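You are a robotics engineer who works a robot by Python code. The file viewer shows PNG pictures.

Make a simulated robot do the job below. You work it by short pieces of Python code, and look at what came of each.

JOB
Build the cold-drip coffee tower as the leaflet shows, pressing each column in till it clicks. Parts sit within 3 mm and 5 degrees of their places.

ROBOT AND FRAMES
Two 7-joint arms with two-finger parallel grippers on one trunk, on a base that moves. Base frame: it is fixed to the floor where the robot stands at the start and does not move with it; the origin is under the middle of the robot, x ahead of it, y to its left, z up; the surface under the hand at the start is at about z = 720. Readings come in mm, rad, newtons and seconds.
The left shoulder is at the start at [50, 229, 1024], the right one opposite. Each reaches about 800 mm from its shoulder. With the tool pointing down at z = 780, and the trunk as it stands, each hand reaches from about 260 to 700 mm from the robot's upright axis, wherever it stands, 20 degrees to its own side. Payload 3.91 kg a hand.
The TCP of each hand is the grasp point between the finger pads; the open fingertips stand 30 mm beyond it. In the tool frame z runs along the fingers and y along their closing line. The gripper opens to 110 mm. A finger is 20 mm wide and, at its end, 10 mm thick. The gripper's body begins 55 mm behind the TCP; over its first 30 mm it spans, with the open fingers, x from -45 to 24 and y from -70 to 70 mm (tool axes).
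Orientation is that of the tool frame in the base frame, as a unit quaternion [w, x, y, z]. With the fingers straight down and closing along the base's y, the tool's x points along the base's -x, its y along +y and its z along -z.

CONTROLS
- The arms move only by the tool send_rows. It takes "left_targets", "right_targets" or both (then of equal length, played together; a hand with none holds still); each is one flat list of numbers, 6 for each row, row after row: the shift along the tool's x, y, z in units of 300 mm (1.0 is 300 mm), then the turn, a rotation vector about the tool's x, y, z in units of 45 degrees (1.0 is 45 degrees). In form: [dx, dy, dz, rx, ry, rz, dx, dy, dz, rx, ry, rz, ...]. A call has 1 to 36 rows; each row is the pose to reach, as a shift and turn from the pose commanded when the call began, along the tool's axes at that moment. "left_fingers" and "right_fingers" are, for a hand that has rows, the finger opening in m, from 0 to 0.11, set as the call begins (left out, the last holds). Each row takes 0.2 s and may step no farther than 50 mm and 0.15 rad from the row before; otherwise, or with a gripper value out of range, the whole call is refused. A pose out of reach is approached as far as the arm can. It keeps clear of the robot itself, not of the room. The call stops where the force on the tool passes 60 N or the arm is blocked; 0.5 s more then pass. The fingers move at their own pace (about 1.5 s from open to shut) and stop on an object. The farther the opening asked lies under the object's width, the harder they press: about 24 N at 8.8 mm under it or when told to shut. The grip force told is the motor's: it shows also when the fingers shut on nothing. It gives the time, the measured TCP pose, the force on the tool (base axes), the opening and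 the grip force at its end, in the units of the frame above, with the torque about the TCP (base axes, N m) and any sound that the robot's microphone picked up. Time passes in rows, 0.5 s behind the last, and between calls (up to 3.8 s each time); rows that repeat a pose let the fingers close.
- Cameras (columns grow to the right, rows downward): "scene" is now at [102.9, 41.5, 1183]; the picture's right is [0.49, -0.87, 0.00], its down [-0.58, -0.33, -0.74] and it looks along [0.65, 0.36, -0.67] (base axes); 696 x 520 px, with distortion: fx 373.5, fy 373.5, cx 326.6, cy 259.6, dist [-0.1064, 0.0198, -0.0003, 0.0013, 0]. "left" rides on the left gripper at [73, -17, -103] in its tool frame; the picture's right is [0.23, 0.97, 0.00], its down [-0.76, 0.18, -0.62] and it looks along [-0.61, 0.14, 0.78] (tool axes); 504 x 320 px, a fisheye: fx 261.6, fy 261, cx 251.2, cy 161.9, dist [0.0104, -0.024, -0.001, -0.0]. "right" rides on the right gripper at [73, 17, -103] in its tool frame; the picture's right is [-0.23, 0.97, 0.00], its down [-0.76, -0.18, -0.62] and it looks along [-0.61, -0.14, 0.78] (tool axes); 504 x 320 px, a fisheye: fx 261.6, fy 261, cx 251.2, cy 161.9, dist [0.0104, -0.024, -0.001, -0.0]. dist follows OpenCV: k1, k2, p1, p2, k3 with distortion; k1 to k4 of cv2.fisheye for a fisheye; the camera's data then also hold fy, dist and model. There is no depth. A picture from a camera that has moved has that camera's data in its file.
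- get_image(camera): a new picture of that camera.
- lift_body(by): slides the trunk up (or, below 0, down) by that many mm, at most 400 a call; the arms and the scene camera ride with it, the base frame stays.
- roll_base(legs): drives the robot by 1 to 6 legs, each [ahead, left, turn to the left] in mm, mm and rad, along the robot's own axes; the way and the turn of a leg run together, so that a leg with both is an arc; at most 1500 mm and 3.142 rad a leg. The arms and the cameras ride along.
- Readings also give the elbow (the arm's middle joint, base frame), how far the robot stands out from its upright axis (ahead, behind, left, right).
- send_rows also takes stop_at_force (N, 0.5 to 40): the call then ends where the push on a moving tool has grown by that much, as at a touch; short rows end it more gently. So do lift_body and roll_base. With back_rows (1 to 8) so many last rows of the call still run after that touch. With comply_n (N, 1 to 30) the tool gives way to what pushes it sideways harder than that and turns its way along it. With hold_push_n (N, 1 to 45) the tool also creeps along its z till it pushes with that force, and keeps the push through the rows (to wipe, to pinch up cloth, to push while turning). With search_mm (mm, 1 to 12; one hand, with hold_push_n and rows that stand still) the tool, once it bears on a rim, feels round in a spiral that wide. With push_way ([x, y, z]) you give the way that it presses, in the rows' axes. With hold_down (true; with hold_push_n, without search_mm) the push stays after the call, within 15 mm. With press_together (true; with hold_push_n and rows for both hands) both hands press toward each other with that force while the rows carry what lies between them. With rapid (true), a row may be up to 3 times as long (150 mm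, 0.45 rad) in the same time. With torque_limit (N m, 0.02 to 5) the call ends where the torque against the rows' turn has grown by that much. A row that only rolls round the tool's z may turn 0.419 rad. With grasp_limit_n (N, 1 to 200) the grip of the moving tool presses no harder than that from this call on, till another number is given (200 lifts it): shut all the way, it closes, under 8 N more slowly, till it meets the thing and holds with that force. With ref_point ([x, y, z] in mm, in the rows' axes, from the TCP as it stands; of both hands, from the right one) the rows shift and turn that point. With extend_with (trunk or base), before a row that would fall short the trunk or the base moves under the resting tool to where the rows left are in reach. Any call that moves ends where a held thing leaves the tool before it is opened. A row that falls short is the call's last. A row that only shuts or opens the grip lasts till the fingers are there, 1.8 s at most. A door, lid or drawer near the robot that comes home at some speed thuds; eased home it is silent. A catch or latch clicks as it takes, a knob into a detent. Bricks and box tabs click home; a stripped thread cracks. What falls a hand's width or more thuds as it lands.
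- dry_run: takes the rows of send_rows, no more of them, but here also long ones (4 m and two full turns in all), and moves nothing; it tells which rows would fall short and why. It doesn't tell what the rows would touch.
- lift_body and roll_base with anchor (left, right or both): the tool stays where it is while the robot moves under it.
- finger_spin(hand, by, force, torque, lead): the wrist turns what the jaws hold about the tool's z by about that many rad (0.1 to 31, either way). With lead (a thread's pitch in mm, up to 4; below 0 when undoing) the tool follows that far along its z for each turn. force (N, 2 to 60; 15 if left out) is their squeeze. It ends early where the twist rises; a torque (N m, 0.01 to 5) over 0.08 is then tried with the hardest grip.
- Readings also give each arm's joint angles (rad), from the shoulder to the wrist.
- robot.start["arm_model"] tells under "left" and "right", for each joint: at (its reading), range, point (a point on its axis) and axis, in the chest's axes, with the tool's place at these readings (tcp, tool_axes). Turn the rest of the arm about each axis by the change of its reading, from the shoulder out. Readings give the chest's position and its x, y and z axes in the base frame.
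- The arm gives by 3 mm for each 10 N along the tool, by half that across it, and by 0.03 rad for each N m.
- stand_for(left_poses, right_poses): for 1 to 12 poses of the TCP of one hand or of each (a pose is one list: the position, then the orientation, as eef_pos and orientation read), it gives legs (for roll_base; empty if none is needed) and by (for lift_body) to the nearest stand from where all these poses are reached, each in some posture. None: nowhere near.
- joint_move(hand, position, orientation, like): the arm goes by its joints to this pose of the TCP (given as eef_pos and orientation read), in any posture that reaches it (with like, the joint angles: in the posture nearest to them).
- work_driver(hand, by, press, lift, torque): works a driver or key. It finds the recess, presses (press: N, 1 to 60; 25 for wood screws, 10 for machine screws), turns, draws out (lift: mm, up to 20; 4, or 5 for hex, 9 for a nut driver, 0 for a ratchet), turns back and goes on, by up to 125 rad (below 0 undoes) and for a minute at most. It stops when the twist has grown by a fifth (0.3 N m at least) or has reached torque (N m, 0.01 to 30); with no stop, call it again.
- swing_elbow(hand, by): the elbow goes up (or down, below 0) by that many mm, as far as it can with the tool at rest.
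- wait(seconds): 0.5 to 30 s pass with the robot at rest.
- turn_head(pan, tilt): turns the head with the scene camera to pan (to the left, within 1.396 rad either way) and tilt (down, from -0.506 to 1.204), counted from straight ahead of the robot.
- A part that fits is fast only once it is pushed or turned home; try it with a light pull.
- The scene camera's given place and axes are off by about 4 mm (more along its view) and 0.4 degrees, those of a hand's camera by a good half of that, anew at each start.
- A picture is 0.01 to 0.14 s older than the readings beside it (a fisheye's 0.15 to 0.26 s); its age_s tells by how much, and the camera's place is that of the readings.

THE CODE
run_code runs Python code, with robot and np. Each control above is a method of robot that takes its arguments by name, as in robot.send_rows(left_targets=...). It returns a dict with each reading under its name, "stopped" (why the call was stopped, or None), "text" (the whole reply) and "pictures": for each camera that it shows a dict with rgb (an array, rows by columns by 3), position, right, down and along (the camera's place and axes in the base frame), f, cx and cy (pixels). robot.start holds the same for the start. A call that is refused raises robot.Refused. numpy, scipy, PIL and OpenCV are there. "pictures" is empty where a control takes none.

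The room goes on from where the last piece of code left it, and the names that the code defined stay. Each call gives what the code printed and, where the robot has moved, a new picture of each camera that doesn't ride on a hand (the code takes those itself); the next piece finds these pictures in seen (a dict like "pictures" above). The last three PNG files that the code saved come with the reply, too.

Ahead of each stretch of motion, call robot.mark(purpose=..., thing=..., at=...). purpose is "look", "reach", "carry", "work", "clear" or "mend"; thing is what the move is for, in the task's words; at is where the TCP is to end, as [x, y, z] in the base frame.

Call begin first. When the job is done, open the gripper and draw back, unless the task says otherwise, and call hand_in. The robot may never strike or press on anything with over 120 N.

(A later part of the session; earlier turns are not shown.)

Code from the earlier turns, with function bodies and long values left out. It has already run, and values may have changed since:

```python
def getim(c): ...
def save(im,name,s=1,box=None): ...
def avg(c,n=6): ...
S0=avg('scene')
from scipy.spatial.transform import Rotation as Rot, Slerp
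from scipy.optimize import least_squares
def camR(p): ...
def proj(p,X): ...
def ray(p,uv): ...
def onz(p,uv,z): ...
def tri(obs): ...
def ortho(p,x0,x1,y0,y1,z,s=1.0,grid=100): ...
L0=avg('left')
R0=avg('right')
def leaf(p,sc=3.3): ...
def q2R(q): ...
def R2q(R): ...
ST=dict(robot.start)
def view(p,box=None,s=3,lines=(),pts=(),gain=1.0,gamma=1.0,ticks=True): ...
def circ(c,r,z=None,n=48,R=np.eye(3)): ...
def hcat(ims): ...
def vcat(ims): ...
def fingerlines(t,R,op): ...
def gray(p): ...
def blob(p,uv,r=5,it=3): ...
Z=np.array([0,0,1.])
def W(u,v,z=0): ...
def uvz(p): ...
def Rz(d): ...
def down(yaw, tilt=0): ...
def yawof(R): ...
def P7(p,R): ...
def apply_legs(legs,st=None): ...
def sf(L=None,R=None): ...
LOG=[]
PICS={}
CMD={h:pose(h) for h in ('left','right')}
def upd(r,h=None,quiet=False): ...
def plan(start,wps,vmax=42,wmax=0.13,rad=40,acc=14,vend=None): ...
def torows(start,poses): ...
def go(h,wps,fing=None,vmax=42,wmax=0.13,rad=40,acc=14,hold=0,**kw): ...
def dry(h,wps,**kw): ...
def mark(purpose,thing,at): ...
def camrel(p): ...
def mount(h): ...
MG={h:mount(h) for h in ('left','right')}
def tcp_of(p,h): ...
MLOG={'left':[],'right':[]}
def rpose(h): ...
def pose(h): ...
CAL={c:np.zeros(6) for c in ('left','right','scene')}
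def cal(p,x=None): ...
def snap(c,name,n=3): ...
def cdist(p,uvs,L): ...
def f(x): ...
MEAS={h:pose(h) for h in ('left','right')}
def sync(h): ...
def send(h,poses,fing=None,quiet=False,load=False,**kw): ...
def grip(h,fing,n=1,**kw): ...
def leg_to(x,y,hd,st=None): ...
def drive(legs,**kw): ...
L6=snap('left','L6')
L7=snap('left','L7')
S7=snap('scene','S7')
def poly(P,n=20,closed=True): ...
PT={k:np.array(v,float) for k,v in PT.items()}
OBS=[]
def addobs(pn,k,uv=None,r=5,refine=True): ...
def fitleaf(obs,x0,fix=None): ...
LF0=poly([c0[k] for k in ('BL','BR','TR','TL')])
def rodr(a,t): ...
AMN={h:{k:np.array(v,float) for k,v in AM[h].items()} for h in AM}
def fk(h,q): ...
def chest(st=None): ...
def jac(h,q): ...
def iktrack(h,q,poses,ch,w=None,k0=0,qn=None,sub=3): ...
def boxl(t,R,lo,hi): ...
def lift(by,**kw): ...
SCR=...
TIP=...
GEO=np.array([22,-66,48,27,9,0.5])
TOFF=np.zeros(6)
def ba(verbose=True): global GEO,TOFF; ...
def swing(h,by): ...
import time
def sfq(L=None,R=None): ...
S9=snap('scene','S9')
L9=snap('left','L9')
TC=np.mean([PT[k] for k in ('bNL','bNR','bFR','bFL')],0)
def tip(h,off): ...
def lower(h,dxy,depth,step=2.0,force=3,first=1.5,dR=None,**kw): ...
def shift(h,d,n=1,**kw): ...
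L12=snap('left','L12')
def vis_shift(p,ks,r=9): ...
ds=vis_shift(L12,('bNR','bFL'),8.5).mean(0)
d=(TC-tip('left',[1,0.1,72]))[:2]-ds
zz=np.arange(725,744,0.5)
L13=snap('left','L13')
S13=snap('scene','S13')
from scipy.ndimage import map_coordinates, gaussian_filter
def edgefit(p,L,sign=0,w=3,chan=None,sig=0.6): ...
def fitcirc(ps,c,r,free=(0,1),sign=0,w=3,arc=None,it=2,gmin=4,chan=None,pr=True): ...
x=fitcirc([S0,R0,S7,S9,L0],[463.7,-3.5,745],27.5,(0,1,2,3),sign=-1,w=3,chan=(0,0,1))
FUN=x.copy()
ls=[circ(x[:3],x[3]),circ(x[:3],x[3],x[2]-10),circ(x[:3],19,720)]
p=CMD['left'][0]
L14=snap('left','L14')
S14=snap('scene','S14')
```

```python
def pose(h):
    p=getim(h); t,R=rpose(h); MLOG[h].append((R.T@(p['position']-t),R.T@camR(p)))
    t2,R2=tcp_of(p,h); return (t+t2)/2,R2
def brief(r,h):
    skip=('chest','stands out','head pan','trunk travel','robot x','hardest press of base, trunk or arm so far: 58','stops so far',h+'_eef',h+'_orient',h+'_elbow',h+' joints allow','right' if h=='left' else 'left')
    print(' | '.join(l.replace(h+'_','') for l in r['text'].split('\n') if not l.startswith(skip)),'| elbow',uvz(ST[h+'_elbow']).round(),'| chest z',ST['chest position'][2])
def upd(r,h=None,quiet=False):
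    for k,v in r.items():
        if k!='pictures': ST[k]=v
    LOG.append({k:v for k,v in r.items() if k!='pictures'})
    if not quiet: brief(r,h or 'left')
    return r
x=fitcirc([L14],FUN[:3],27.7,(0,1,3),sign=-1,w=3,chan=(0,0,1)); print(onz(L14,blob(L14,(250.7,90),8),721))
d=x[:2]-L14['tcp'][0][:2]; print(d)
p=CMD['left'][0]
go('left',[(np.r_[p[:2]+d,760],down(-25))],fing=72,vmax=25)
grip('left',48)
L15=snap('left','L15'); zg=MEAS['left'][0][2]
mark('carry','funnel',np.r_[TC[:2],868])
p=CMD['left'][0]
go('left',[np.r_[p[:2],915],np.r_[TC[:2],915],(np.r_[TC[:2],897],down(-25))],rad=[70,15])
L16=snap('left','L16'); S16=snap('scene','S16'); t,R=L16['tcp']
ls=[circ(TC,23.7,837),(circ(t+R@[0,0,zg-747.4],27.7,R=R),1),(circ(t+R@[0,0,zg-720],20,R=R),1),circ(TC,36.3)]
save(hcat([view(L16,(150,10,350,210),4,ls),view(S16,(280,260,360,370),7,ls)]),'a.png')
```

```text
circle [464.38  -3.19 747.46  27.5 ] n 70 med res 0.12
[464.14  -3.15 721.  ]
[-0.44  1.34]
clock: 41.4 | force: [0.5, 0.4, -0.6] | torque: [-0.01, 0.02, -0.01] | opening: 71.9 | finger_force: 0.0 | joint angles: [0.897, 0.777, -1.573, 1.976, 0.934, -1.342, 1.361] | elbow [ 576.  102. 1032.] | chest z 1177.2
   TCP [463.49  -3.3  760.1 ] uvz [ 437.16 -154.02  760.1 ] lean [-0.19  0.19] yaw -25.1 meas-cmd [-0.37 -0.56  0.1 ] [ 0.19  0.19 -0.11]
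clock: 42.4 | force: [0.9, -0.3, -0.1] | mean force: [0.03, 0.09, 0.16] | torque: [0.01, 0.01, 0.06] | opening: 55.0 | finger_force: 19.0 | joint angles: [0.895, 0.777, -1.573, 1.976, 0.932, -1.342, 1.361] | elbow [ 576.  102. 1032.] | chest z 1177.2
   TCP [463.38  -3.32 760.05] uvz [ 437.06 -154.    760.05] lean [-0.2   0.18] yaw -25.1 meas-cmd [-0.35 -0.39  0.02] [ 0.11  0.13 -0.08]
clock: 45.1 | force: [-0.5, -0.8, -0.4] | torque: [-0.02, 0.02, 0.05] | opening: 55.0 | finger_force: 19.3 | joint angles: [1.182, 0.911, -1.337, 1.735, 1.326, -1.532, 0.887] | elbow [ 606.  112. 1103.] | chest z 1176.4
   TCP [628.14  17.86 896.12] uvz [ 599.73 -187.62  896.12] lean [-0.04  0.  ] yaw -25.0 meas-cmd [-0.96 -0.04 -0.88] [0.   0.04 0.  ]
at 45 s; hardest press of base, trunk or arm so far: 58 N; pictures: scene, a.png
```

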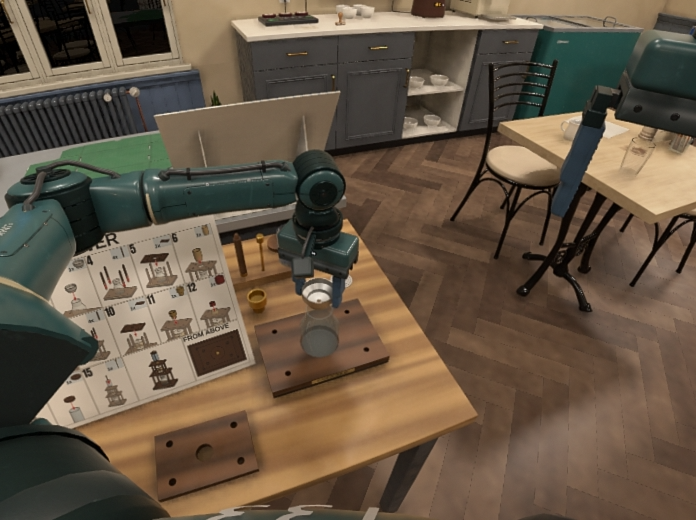

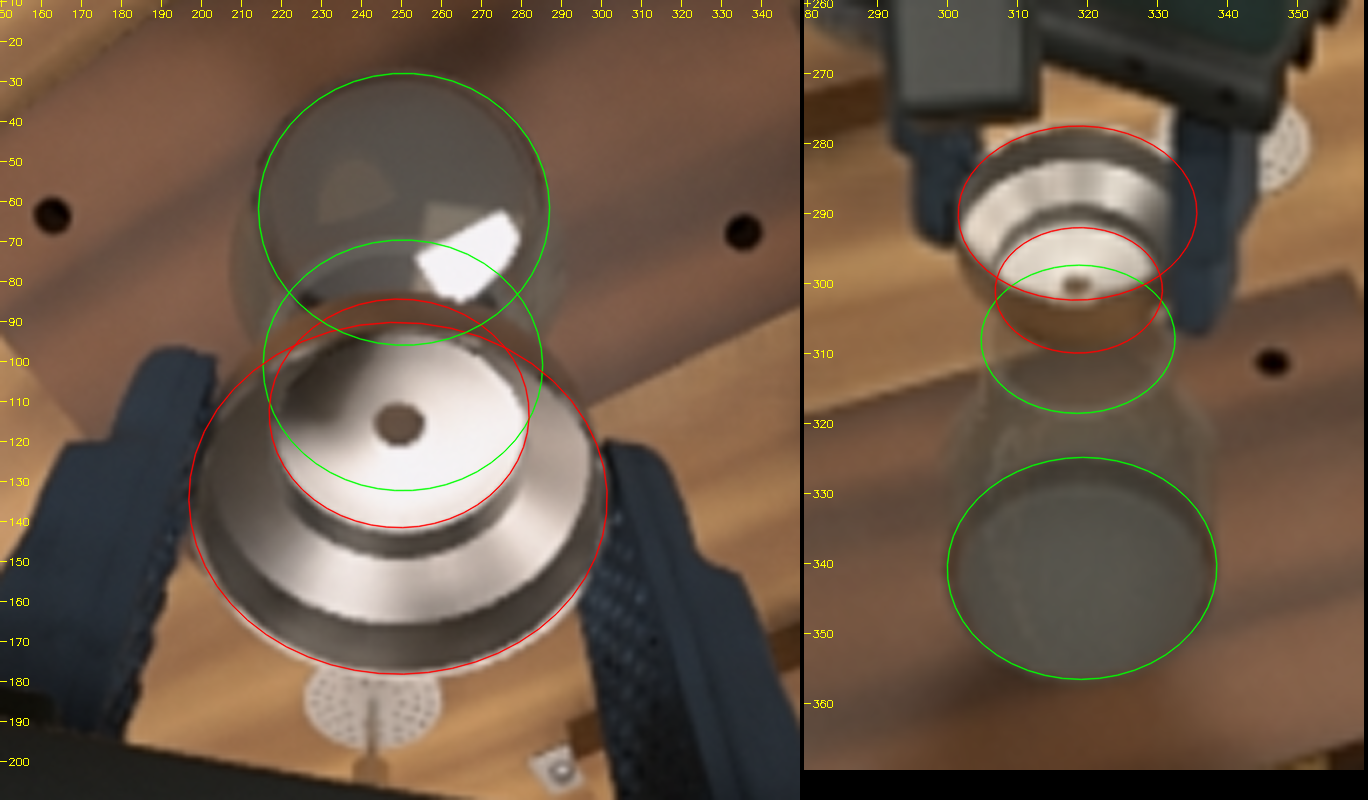

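```python
def ontool(p,uv,zt):
    t,R=p['tcp']; d=R.T@ray(p,uv)[0]; o=R.T@(p['position']-t); return o+d*(zt-o[2])/d[2]
def ptip(p,off): t,R=p['tcp']; return t+R@np.asarray(off,float)
off=ontool(L16,blob(L16,(249.5,115),10),zg-721.5); print(off)
ds=vis_shift(L16,('bNR','bFL'),8).mean(0)
m=fitcirc([L16],np.r_[TC[:2]-ds,837],23.7,(0,1),arc=(-60,60),w=2,gmin=1)
d=(TC-ptip(L16,off))[:2]-ds; print(ds,d,TC[:2]-ds)
p,R=CMD['left']
send('left',[(p+np.r_[d*0.7,-5],R),(p+np.r_[d,-10],R)]+[(p+np.r_[d,-z],R) for z in np.arange(14,42,2.5)],stop_at_force=3)
print('bottom',tip('left',[0,0,zg-720]))
L17=snap('left','L17'); S17=snap('scene','S17'); t,R=L17['tcp']
print(ontool(L17,blob(L17,(249.5,115),10),zg-721.5),ptip(L17,off)[:2]+vis_shift(L17,('bNR','bFL'),8).mean(0)-TC[:2])
ls=[circ(TC,23.7,837),(circ(t+R@[0,0,zg-747.4],27.7,R=R),1)]
save(hcat([view(L17,(150,10,350,210),4,ls),view(S17,(280,260,360,370),7,ls)]),'a.png')
```

```text
[ 0.59 -0.98 38.55]
circle [628.28  16.97 837.    23.7 ] n 19 med res 0.1
[1.47 1.15] [ 0.23 -0.13] [627.64  16.75]
clock: 48.0 | force: [0.1, -0.6, 0.1] | torque: [-0.04, -0.01, -0.01] | opening: 55.0 | finger_force: 18.8 | joint angles: [1.154, 0.899, -1.388, 1.698, 1.297, -1.459, 0.878] | stopped in row 12 (left hand): the force on the tool changed by as much as was asked; the commanded pose now lies on the row's line, as far along as the tool got | elbow [ 601.  108. 1098.] | chest z 1176.3
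   TCP [629.16  18.81 865.93] uvz [ 601.01 -187.05  865.93] lean [-0.03  0.01] yaw -24.9 meas-cmd [ 0.07  1.06 10.65] [0.01 0.02 0.09]
bottom [629.14  18.82 825.88]
[ 0.76 -1.33 38.55] [-0.44 -0.24]
at 48 s; hardest press of base, trunk or arm so far: 58 N; pictures: scene, a.png
```

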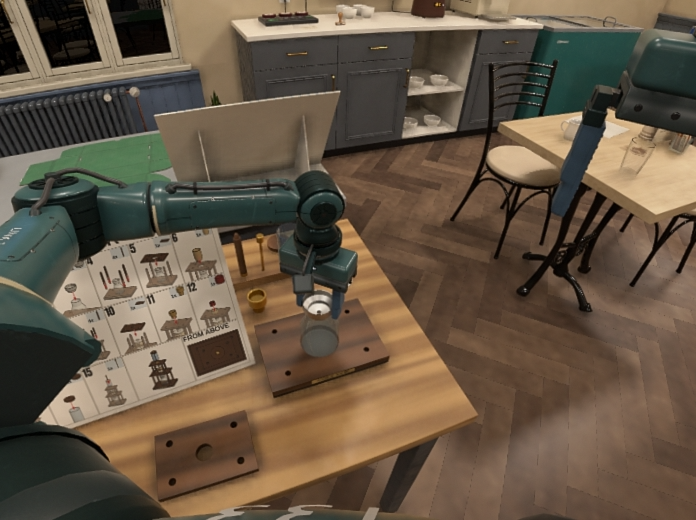

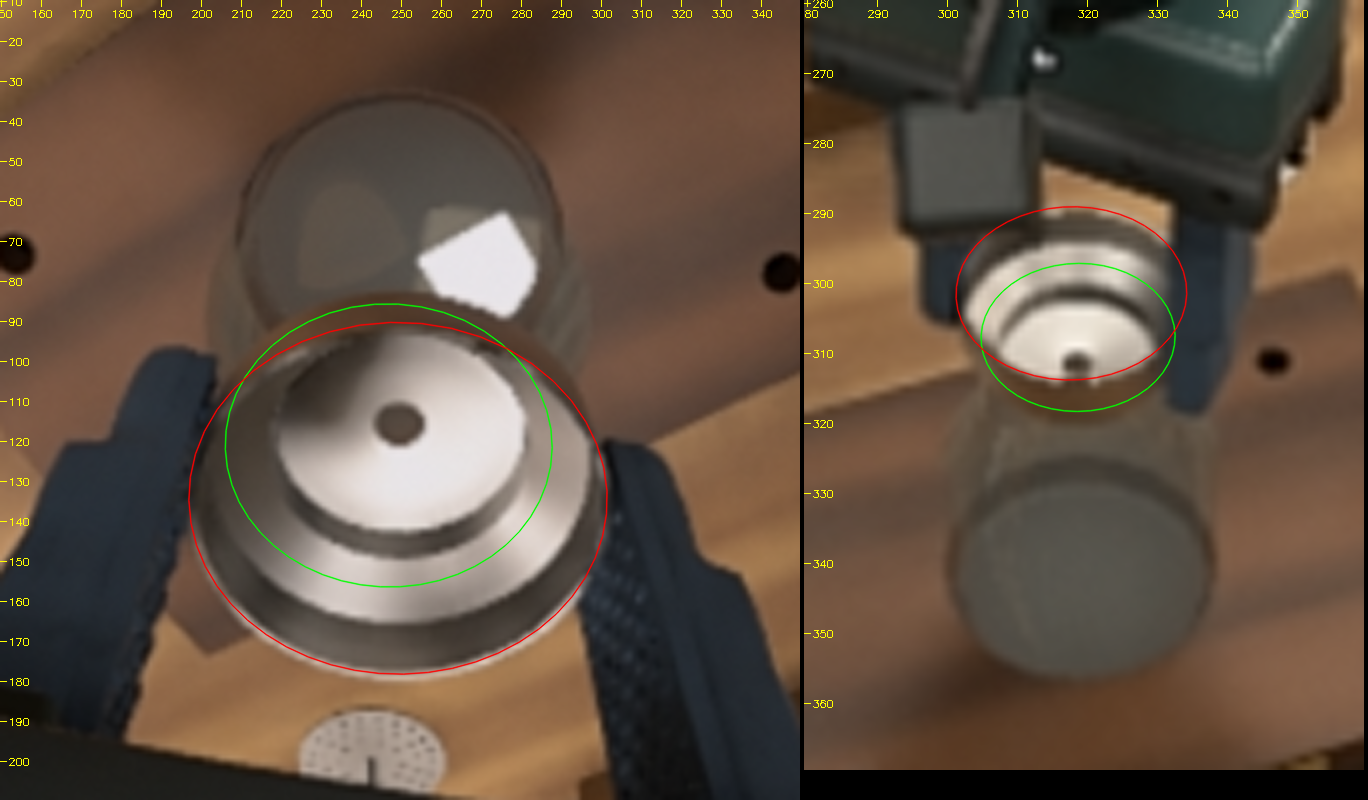

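```python
xl,cl=fitleaf([(S14,'BR',(254.5,364.7)),(S14,'TR',(210.5,204.8)),(S9,'BR',(245.7,326.7)),(S9,'BLBR',[(32,398),(98,375),(180,348.3)]),(L9,'BR',(391,76)),(S14,'TLTR',[(0,255.5),(150,220)])],np.array([416,521,725.3,0.43,0.53,421.2,301.4]),[2,5])
LF=poly([cl[k] for k in ('BL','BR','TR','TL')])
save(view(S14,(0,180,360,450),3.5,[LF,(LF0,1)]),'a.png')
def dleaf(X):
    e=cl['BR']-cl['BL']; up=cl['TL']-cl['BL']; X=np.atleast_2d(X)-cl['BL']
    a=np.clip(X@e/(e@e),0,1); b=np.clip(X@up/(up@up),0,1)
    return np.linalg.norm(X-a[:,None]*e-b[:,None]*up,axis=1)-3
def bodypts(h,q,ch,op=40,held=None):
    t,R,Ps,As=fk(h,q); t=ch[0]+ch[1]@t; R=ch[1]@R; Ps=ch[0]+Ps@ch[1].T; As=As@ch[1].T
    g=lambda xs,ys,zs:t+np.array([[x,y,z] for x in xs for y in ys for z in zs],float)@R.T
    B={'upper':(np.linspace(Ps[1],Ps[3],8),55),'elbow':(Ps[3][None],72),'fore1':(np.linspace(Ps[3],Ps[4],4),45),'fore2':(np.linspace(Ps[4],Ps[5],12),34),
       'wrist':(np.array([Ps[5]+As[5]*s for s in(-18,0,18)]),38),'neck':(np.linspace(Ps[5],t-R[:,2]*115,5),36),
       'body':(g(np.linspace(-45,24,4),np.linspace(-1,1,7)*max(56,op/2+16),(-55,-80,-110)),0),'cam':(g([80],[-19 if h=='left' else 19],[-111]),21),
       'fing':(g([0],[-op/2-7,op/2+7],np.linspace(-50,22,5)),11)}
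    if held is not None: B['held']=(t+np.asarray(held[0],float)@R.T,held[1])
    return B
OBST={'leaf':dleaf}
def sim(h,wps,start=None,q=None,ch=None,op=40,held=None,pr=True,obst=None,**kw):
    start=CMD[h] if start is None else start; q=ST[h+'_joint angles'] if q is None else q; ch=chest() if ch is None else ch
    ps=plan(start,wps,**kw); qs=iktrack(h,q,ps,ch); res={}
    for i,qq in enumerate(qs):
        for k,(X,r) in bodypts(h,qq,ch,op,held).items():
            for on,fo in OBST.items():
                if obst is not None and on not in obst: continue
                d=fo(X).min()-r
                if d<res.get((k,on),(1e9,))[0]: res[(k,on)]=(round(d),i)
    t,R,Ps,As=fk(h,qs[-1]); lo,hi=AMN[h]['range'].T; mg=np.minimum(np.array(qs)-lo,hi-np.array(qs)).min(0)
    if pr: print(len(ps),'rows; q',qs[-1],'margin',mg,'err',np.linalg.norm(ch[0]+ch[1]@t-ps[-1][0]).round(1),'elbow',uvz(ch[0]+ch[1]@Ps[3]).round(),'\n    ',{k[0]+'-'+k[1]:v for k,v in res.items() if v[0]<45})
    return ps[-1],qs[-1]
p=CMD['left'][0]
wp=[(p+Z*50,down(-25)),(W(660,-160,1075),down(-90)),(W(824,110,1065),down(-155))]
e,q=sim('left',wp,rad=[30,90]); dry('left',wp,rad=[30,90])
for v,z in ((92,880),(224,880),(48,835),(-41,835)):
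    sim('left',[W(824,v,1000),(W(824,v,z),down(-158))],start=e,q=q)
```

```text
[418.76 522.09 725.3    0.42   0.47 421.2  300.62] [ 0.41 -1.21 -0.17 -0.69  0.5   0.51  1.41 -0.44 -0.62  0.47 -0.65 -1.73  1.17 -0.   -0.  ]
{'BL': array([565.92, 357.31, 725.3 ]), 'BR': array([602.06, -62.34, 725.3 ]), 'TL': array([700.43, 368.89, 993.9 ]), 'TR': array([736.56, -50.76, 993.9 ])}
22 rows; q [ 1.52  1.43 -1.23  1.2   1.46 -1.83 -2.44] margin [1.45 1.13 1.18 0.77 1.3  0.14 0.57] err 0.0 elbow [ 573.  258. 1180.] 
     {'fing-leaf': (41, 15)}
dry 22 every row is in reach
8 rows; q [ 1.17  1.38 -1.43  1.17  1.6  -1.3  -2.46] margin [1.46 1.13 1.13 1.13 1.26 0.19 0.54] err 0.0 elbow [ 578.  246. 1148.] 
     {}
9 rows; q [ 1.19  1.57 -1.59  1.07  1.77 -1.22 -2.77] margin [1.46 0.92 0.97 1.04 1.09 0.19 0.23] err 0.0 elbow [ 549.  295. 1169.] 
     {}
9 rows; q [ 1.1   1.24 -1.42  1.07  1.58 -1.23 -2.41] margin [1.46 1.14 1.14 1.04 1.28 0.19 0.58] err 0.0 elbow [ 591.  210. 1124.] 
     {'fore2-leaf': (33, 8)}
11 rows; q [ 1.14  1.02 -1.36  0.95  1.48 -1.31 -2.32] margin [1.45 1.14 1.21 0.91 1.38 0.18 0.58] err 0.0 elbow [ 603.  146. 1104.] 
     {'fore2-leaf': (25, 10), 'wrist-leaf': (40, 10), 'body-leaf': (40, 6)}
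at 48 s; hardest press of base, trunk or arm so far: 58 N; pictures: scene, a.png
```

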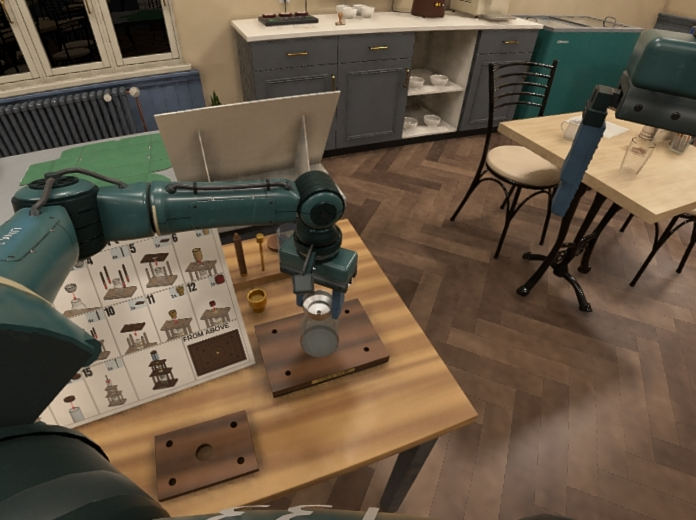

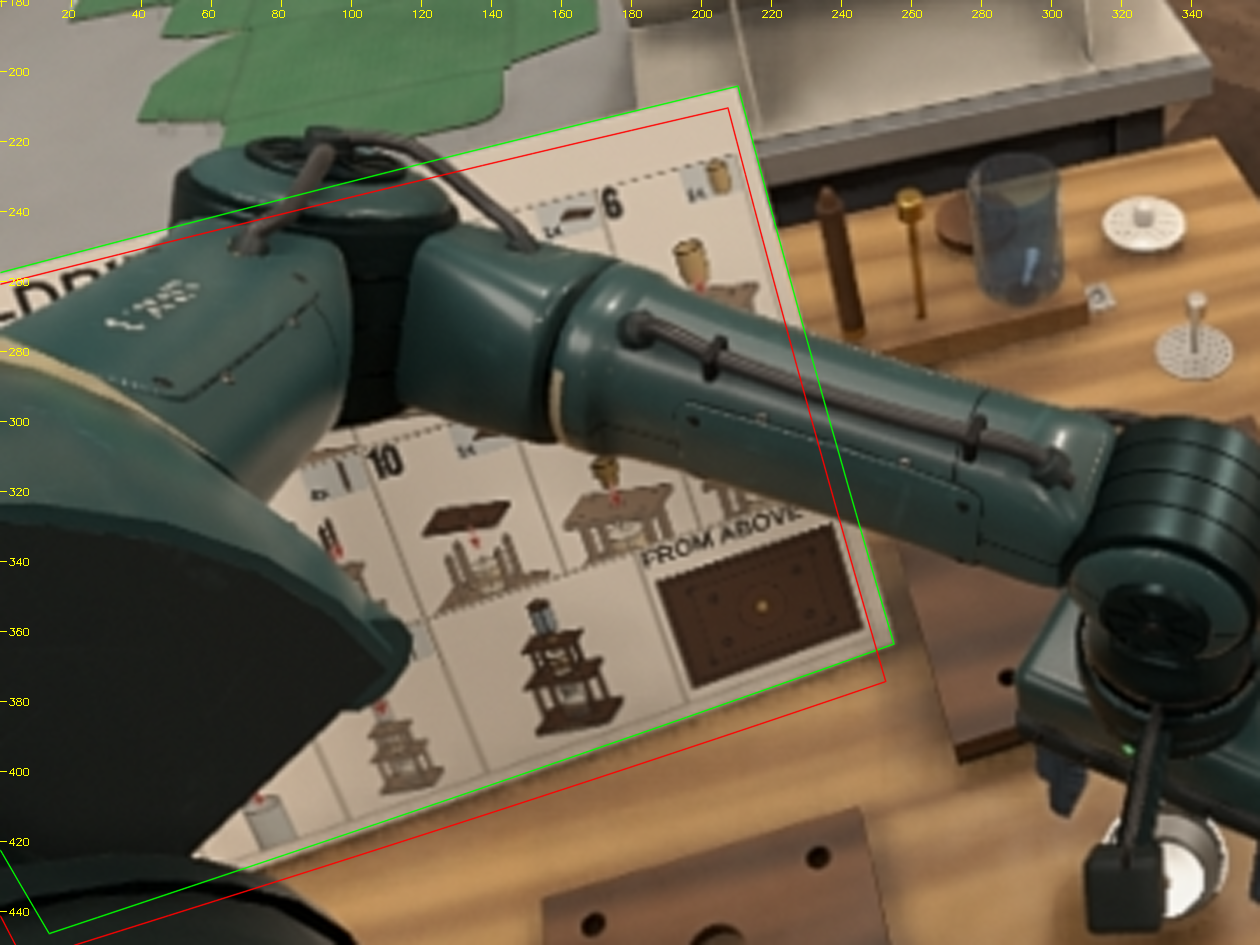

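```python
mark('clear','funnel',MEAS['left'][0]+Z*50)
grip('left',68)
mark('reach','long column',W(824,92,890))
wp=[(p+Z*50,down(-25)),(W(660,-160,1075),down(-90)),(W(824,92,1065),down(-158))]
go('left',wp,rad=[30,90])
L18=snap('left','L18'); S18=snap('scene','S18')
save(view(L18,None,2.7,[LF]),'a.png')
save(view(S18,(230,210,400,410),6,[circ(TC,27.6,853)]),'b.png')
```

```text
clock: 48.6 | force: [0.5, 0.0, 0.7] | mean force: [-0.26, -0.03, 0.12] | torque: [0.01, 0.0, -0.01] | opening: 68.1 | finger_force: 0.0 | joint angles: [1.154, 0.899, -1.388, 1.7, 1.297, -1.459, 0.878] | elbow [ 601.  108. 1098.] | chest z 1176.3
   TCP [629.11  18.81 865.88] uvz [ 600.96 -187.03  865.88] lean [-0.03  0.01] yaw -24.9 meas-cmd [-0.05  0.   -0.05] [ 0.  0. -0.]
clock: 53.3 | force: [0.1, 1.0, 0.3] | torque: [0.0, 0.01, 0.04] | opening: 68.1 | finger_force: 0.0 | joint angles: [1.482, 1.4, -1.194, 1.206, 1.45, -1.836, -2.447] | elbow [ 579.  248. 1178.] | chest z 1177.2
   TCP [ 748.95  354.49 1064.21] uvz [ 823.56   91.34 1064.21] lean [-0.02 -0.  ] yaw -157.8 meas-cmd [-0.2  -0.77 -0.79] [-0.    0.02  0.19]
at 53 s; hardest press of base, trunk or arm so far: 58 N; pictures: scene, a.png, b.png
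```

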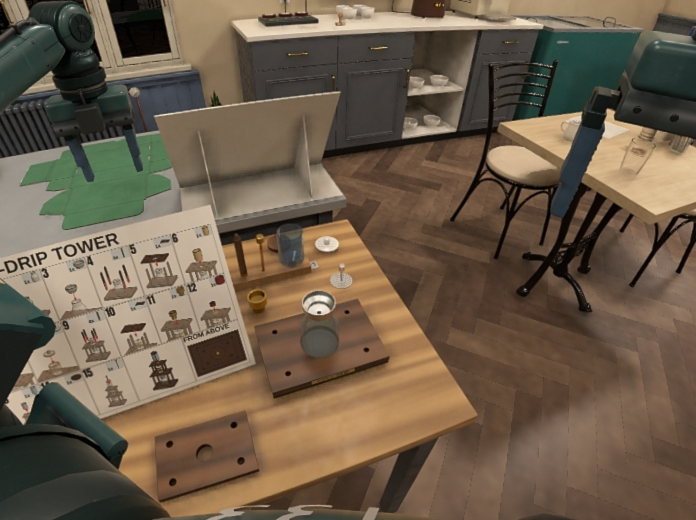

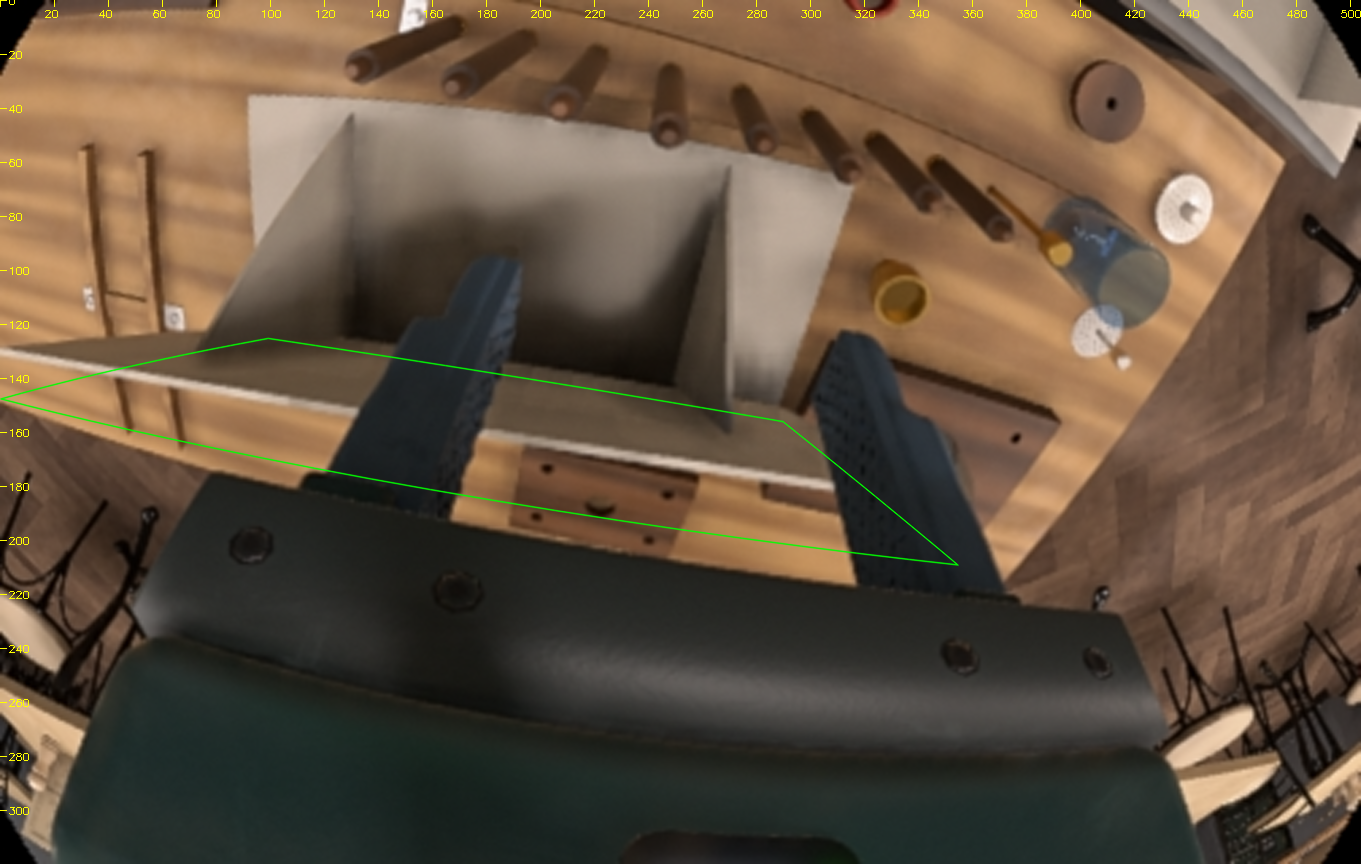

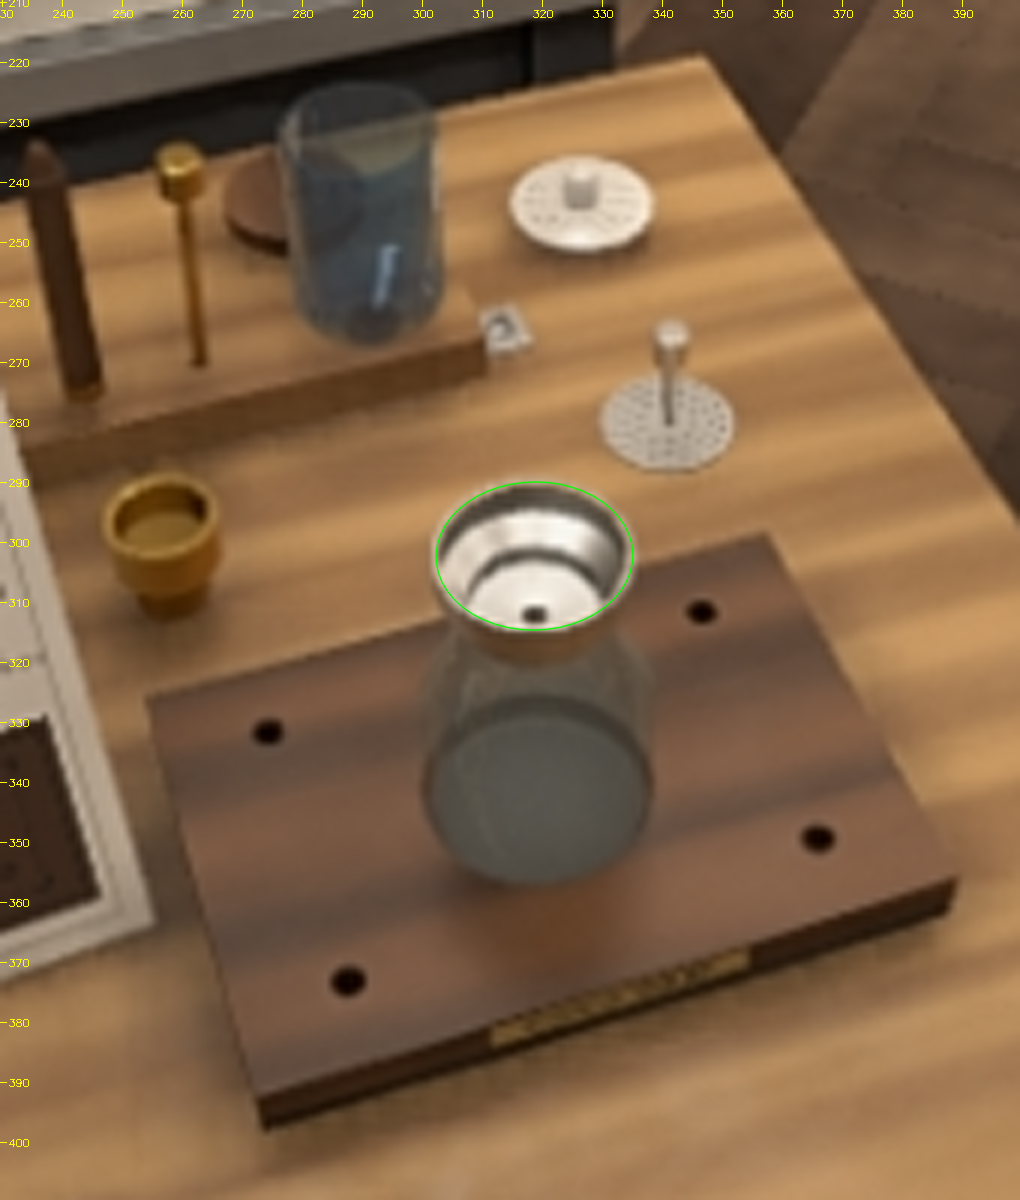

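```python
xl,cl=fitleaf([(S18,'BR',(255,363)),(S18,'TR',(210.7,205.3)),(S9,'BR',(245.7,326.7)),(S9,'BLBR',[(32,398),(98,375),(180,348.3)]),(L9,'BR',(391,76)),(S18,'TLTR',[(0,256),(150,220)]),(L18,'TLTR',[(2,131.5),(74,145),(130,154),(182,163),(306,181.5)])],np.array([416,521,725.3,0.43,0.53,421.2,301.4]),[2,5])
LF=poly([cl[k] for k in ('BL','BR','TR','TL')])
save(view(L18,(120,0,260,62),10,gamma=0.7),'a.png')
save(view(L18,(255,20,395,105),10,gamma=0.7),'b.png')
for k in ('t1','t2','t3','t4','bFR'): addobs('L18',k,r=4)
for k in ('bNR','bNL','bFL','bFR','t1','t2','t3','t4'): addobs('S18',k,r=4.5 if k[0]=='b' else 6)
for nm in ('L10','L12','L16','L17'):
    for k in ('bNR','bFL'): addobs(nm,k,r=8.5)
def cal(p,x=None,dp=None):
    if 'given' not in p: p['given']={k:p[k] for k in ('position','right','down','along')}
    g=p['given']; x=CAL[p['cam']] if x is None else x
    if dp is not None: p['dp']=np.array(dp)
    dp=p.get('dp',np.zeros(3))
    R=camR(g); p['position']=g['position']+R@x[:3]+dp
    R=R@Rot.from_rotvec(x[3:6]*1e-3).as_matrix(); p['right'],p['down'],p['along']=R.T
    if p['cam']!='scene': t,R=tcp_of(p,p['cam']); p['tcp']=(t+dp,R)
    return p
def ba(verbose=True):
    global GEO,TOFF
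    ks=sorted({o[1] for o in OBS if sum(q[1]==o[1] for q in OBS)>1}); cs=['left','right','scene']
    ob=[o for o in OBS if o[1] in ks]; pns=sorted({o[0] for o in ob}|{'L0','R0'}); n1=30+3*len(ks)
    x0=np.r_[np.concatenate([CAL[c] for c in cs]),GEO,TOFF,np.concatenate([PT[k] for k in ks]),np.concatenate([PICS[pn].get('dp',np.zeros(3)) for pn in pns])]
    grp={pn:([ks.index(o[1]) for o in ob if o[0]==pn],np.array([o[2] for o in ob if o[0]==pn])) for pn in pns}
    ob=[o for pn in pns for o in ob if o[0]==pn]
    def f(x):
        X=x[30:n1].reshape(-1,3); D=x[n1:].reshape(-1,3); r=[]
        for j,pn in enumerate(pns):
            i=cs.index(PICS[pn]['cam']); cal(PICS[pn],x[6*i:6*i+6],D[j])
            if len(grp[pn][0]): r.append(((proj(PICS[pn],X[grp[pn][0]])-grp[pn][1])/0.15).ravel())
        g=x[18:24]
        for h,p,to in (('left',L0,x[24:27]),('right',R0,x[27:30])):
            t,R=p['tcp']; t=t+R@to
            r.append(((proj(p,t+np.array([[g[0],y,g[1]] for y in (-g[2],-g[3],g[3],g[2])])@R.T)-SCR[h])/0.4).ravel())
            r.append(((proj(p,t+np.array([[a*g[4],b*(55+g[5]),30] for a,b,_ in TIP[h]])@R.T)-[c for _,_,c in TIP[h]])/(0.5 if h=='left' else 0.8)).ravel())
        pr=x[:18]/np.r_[[1.5]*3,[4]*3,[1.5]*3,[4]*3,[3,3,7],[5]*3]
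        return np.r_[np.concatenate(r),pr,(g-[24,-66,48,27,9,0.3])/[1,10,10,10,2,1],x[24:30]/0.6,D.ravel()/0.7]
    s=least_squares(f,x0,loss='soft_l1',f_scale=2,max_nfev=12); sd=np.sqrt(np.diag(np.linalg.inv(s.jac.T@s.jac))); f(s.x)
    for i,c in enumerate(cs):
        CAL[c]=s.x[6*i:6*i+6]; print(c,CAL[c],'+-',sd[6*i:6*i+6])
    GEO=s.x[18:24]; TOFF=s.x[24:30]; print('geo',GEO,'toff',TOFF)
    for i,k in enumerate(ks):
        PT[k]=s.x[30+3*i:33+3*i]
        if verbose: print(k,PT[k],'+-',sd[30+3*i:33+3*i],'uv',uvz(PT[k])[:2])
    for p in PICS.values(): cal(p)
    res=s.fun[:2*len(ob)].reshape(-1,2)*0.15; print('rms',res.std(),[(o[0],o[1],r) for o,r in zip(ob,res) if np.abs(r).max()>0.5],'dp sd',s.x[n1:].std())
t0=time.time(); ba(); print(time.time()-t0)
TC=np.mean([PT[k] for k in ('bNL','bNR','bFR','bFL')],0); print(TC,uvz(TC))
P_=np.unique(np.round([m[0] for m in MLOG['left']],0),axis=0); print(len(P_),P_.mean(0))
```

```text
[418.33 521.19 725.3    0.42   0.53 421.2  298.82] [ 0.16  0.1  -0.9  -0.87  0.77  0.11  1.16 -0.51 -0.48  0.17  0.11 -1.8   0.89  0.29  0.46 -0.24  0.14 -0.59 -0.    0.  ]
{'BL': array([565.22, 356.6 , 725.3 ]), 'BR': array([602.73, -62.93, 725.3 ]), 'TL': array([716.51, 370.13, 982.63]), 'TR': array([754.02, -49.4 , 982.63])}
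left [ 2.49 -0.68 -0.01  2.03  5.26 -4.34] +- [0.67 0.59 0.87 1.63 1.03 0.84]
right [ 0.51 -0.    1.26 -3.    2.69 -1.66] +- [0.57 0.64 0.96 1.77 1.64 1.  ]
scene [-0.77  2.52  9.94 -0.54  0.55 -4.48] +- [0.92 1.25 0.96 1.88 1.33 1.04]
geo [ 23.66 -64.72  45.07  24.74   8.92   0.69] toff [-0.29  1.35 -0.4  -0.43  0.14 -0.15]
bFL [649.93 105.54 743.51] +- [0.61 0.74 1.09] uv [ 648.88 -111.8 ]
bFR [699.83 -36.3  743.29] +- [0.68 0.69 1.06] uv [ 649.88 -262.16]
bNL [559.42  73.57 743.35] +- [0.54 0.66 1.04] uv [ 552.89 -112.57]
bNR [609.48 -68.35 743.02] +- [0.6  0.63 1.05] uv [ 554.03 -263.05]
fun [464.53  -2.71 718.97] +- [0.63 0.59 1.32] uv [ 438.34 -153.8 ]
t1 [379.33 236.02 730.77] +- [0.48 0.71 1.02] uv [435.5   99.66]
t2 [413.85 137.65 731.02] +- [0.46 0.65 1.02] uv [436.12  -4.59]
t3 [470.98 157.85 730.22] +- [0.48 0.68 1.02] uv [496.71  -4.08]
t4 [436.13 256.07 730.4 ] +- [0.49 0.74 1.01] uv [495.74 100.13]
rms 0.6064935250052139 [('L18', 't1', array([0.3 , 0.63])), ('L18', 't2', array([-0.83, -7.53]))] dp sd 1.0000096389627497
1.9614875316619873
[629.67  18.62 743.29] [ 601.42 -187.4   743.29]
17 [  72.47  -17.59 -103.18]
at 53 s; hardest press of base, trunk or arm so far: 58 N; pictures: a.png, b.png
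```

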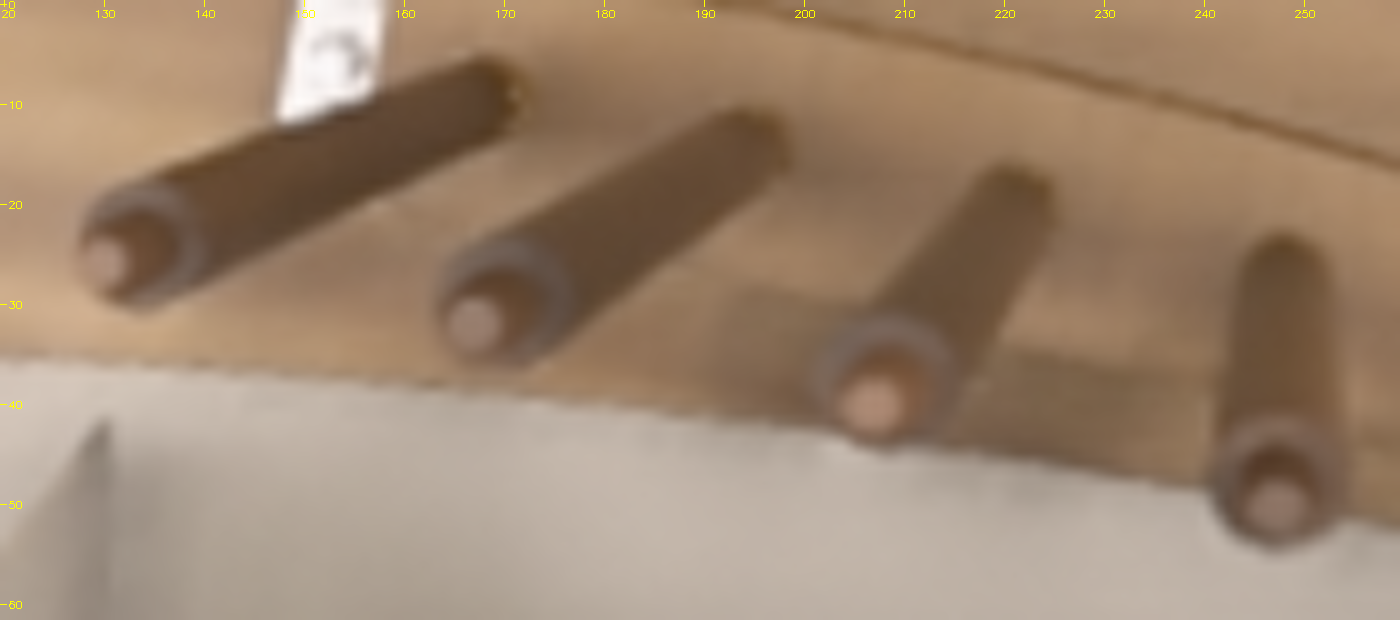

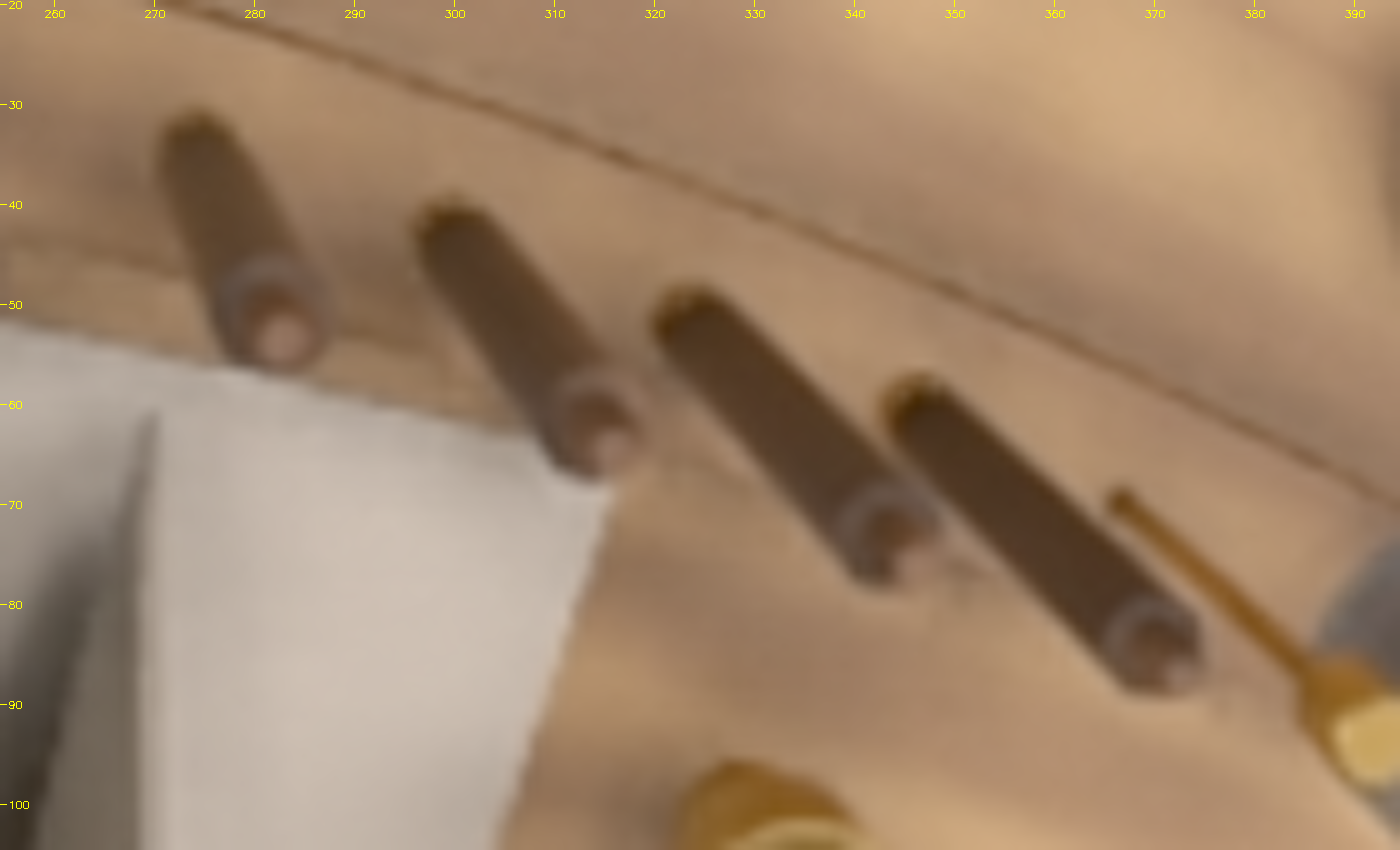

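```python
OBS[:]=[o for o in OBS if o[:2] not in (('L18','t2'),('L18','t1'))]
MG['left']=(np.array([72.8,-18.6,-103.1]),MG['left'][1])
ba(False)
TC=np.mean([PT[k] for k in ('bNL','bNR','bFR','bFL')],0); print(TC,uvz(TC))
tips=[(130,25.6),(167,32),(206.7,40),(247.3,50),(282.7,53.3),(315.7,64.3),(346,75.8),(372.7,87)]
feet=[(168,9),(194.3,14),(221,19.7),(248,26.7),(274.5,34.2),(300,42.8),(323.7,51.7),(346.3,60.3)]
X,r=tri([(S0,(438.3,147.5)),(S7,(228.5,183.5)),(L7,(431.8,250.5)),(L18,tips[7])]); print('col top',uvz(X),r)
X,r=tri([(S0,(428.7,196.5)),(S7,(237.7,238)),(L7,(399.5,182)),(L18,feet[7])]); print('col foot',uvz(X),r)
FT=onz(L18,feet,744); print(uvz(FT))
for z in (880,890,900): print(z,uvz(onz(L18,tips[:4],z))[:,:2].ravel())
print(uvz(onz(L18,tips[4:],856))[:,:2].ravel())
print('strut',uvz(onz(L18,(270,61),722)),uvz(onz(L18,(130,42),722)),'lid',uvz(onz(L18,(411.3,38),732)),'seal',uvz(onz(L18,(322,-3),740)))
```

```text
left [ 3.32 -1.67 -0.55 -4.33  5.15 -4.14] +- [0.65 0.59 0.84 1.63 0.97 0.83]
right [ 0.5  -0.62  0.8  -5.97  4.79 -1.82] +- [0.58 0.65 0.94 1.84 1.65 1.  ]
scene [-2.1   1.36  9.75 -0.94  0.84 -6.01] +- [0.91 1.23 0.95 1.84 1.31 1.02]
geo [ 23.81 -64.46  45.56  25.     8.97   0.81] toff [ 0.14  1.44 -0.19 -0.49  0.26 -0.13]
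rms 0.06572188315920229 [] dp sd 0.7486085752883646
[630.18  19.67 744.06] [ 602.25 -186.57  744.06]
col top [828.51 -84.19 856.53] [array([ 0.8, -0.2]), array([ 0.1, -0.3]), array([ 0.1, -0.1]), array([-1.2, -0.5])]
col foot [829.42 -83.51 741.15] [array([-0.3,  0.2]), array([ 0.7, -0.6]), array([-0.2,  0.5]), array([-0.9, -0.1])]
[[829.7  222.97 744.  ]
 [829.47 178.69 744.  ]
 [829.83 135.07 744.  ]
 [829.8   91.07 744.  ]
 [830.3   47.32 744.  ]
 [830.04   3.35 744.  ]
 [829.67 -39.96 744.  ]
 [830.41 -83.9  744.  ]]
880 [825.3  227.74 824.77 181.6  825.03 135.43 825.35  89.16]
890 [827.79 223.53 827.28 178.99 827.53 134.43 827.83  89.76]
900 [830.28 219.33 829.78 176.39 830.03 133.42 830.32  90.36]
[828.17  45.84 828.41   1.86 828.44 -42.57 828.43 -86.64]
strut [778.24  36.23 722.  ] [755.11 289.89 722.  ] lid [ 923.95 -192.19  732.  ] seal [916.01  -3.95 740.  ]
at 53 s; hardest press of base, trunk or arm so far: 58 N; pictures: none, as the robot has not moved
```

```python
MG['left']=(MG['left'][0]-TOFF[:3],MG['left'][1]); TOFF[:3]=0; print(MG['left'][0])
for p in PICS.values(): cal(p)
def cyl(c,r,z0,z1):
    c=np.array(c[:2],float)
    def f(X):
        X=np.atleast_2d(X); a=np.linalg.norm(X[:,:2]-c,axis=1)-r; b=np.maximum(X[:,2]-z1,z0-X[:,2])
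        return np.hypot(a.clip(0),b.clip(0))+np.minimum(np.maximum(a,b),0)
    return f
OBST['carafe']=cyl(TC,35,720,854); OBST['reserv']=cyl(W(830,-192),28,720,850); OBST['needle']=cyl(W(830,-128),8,720,845)
RACK=[W(829.5,v) for v in (91,135,178.8,222.8,47.2,3.3,-40.5,-84.3)]
Rr=down(-158)
wp=[(RACK[0]+Z*935,Rr)]
sim('left',wp+[RACK[0]+Z*850],op=60)
mark('reach','long column',RACK[0]+Z*850)
go('left',wp,fing=34)
L19=snap('left','L19')
save(view(L19,None,2.7,[LF]),'a.png')
save(view(L19,(210,40,290,130),10,[circ(RACK[0],7,879),circ(RACK[0],7,744),circ(RACK[0],2.7,891.5)],gamma=0.7),'b.png')
```

```text
[  72.66  -20.04 -102.91]
8 rows; q [ 1.08  1.32 -1.4   1.08  1.61 -1.24 -2.49] margin [1.5  1.14 1.17 1.05 1.25 0.19 0.51] err 0.0 elbow [ 583.  234. 1135.] 
     {'body-leaf': (38, 5)}
clock: 54.9 | force: [-0.5, 0.2, 0.2] | torque: [0.01, 0.04, 0.01] | opening: 34.0 | finger_force: 0.1 | joint angles: [1.194, 1.403, -1.29, 1.192, 1.546, -1.466, -2.452] | elbow [ 580.  254. 1157.] | chest z 1177.1
   TCP [754.26 354.58 933.72] uvz [828.61  89.7  933.72] lean [0.01 0.03] yaw -157.9 meas-cmd [-0.42 -1.52 -1.28] [ 0.03 -0.01  0.07]
at 55 s; hardest press of base, trunk or arm so far: 58 N; pictures: scene, a.png, b.png
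```

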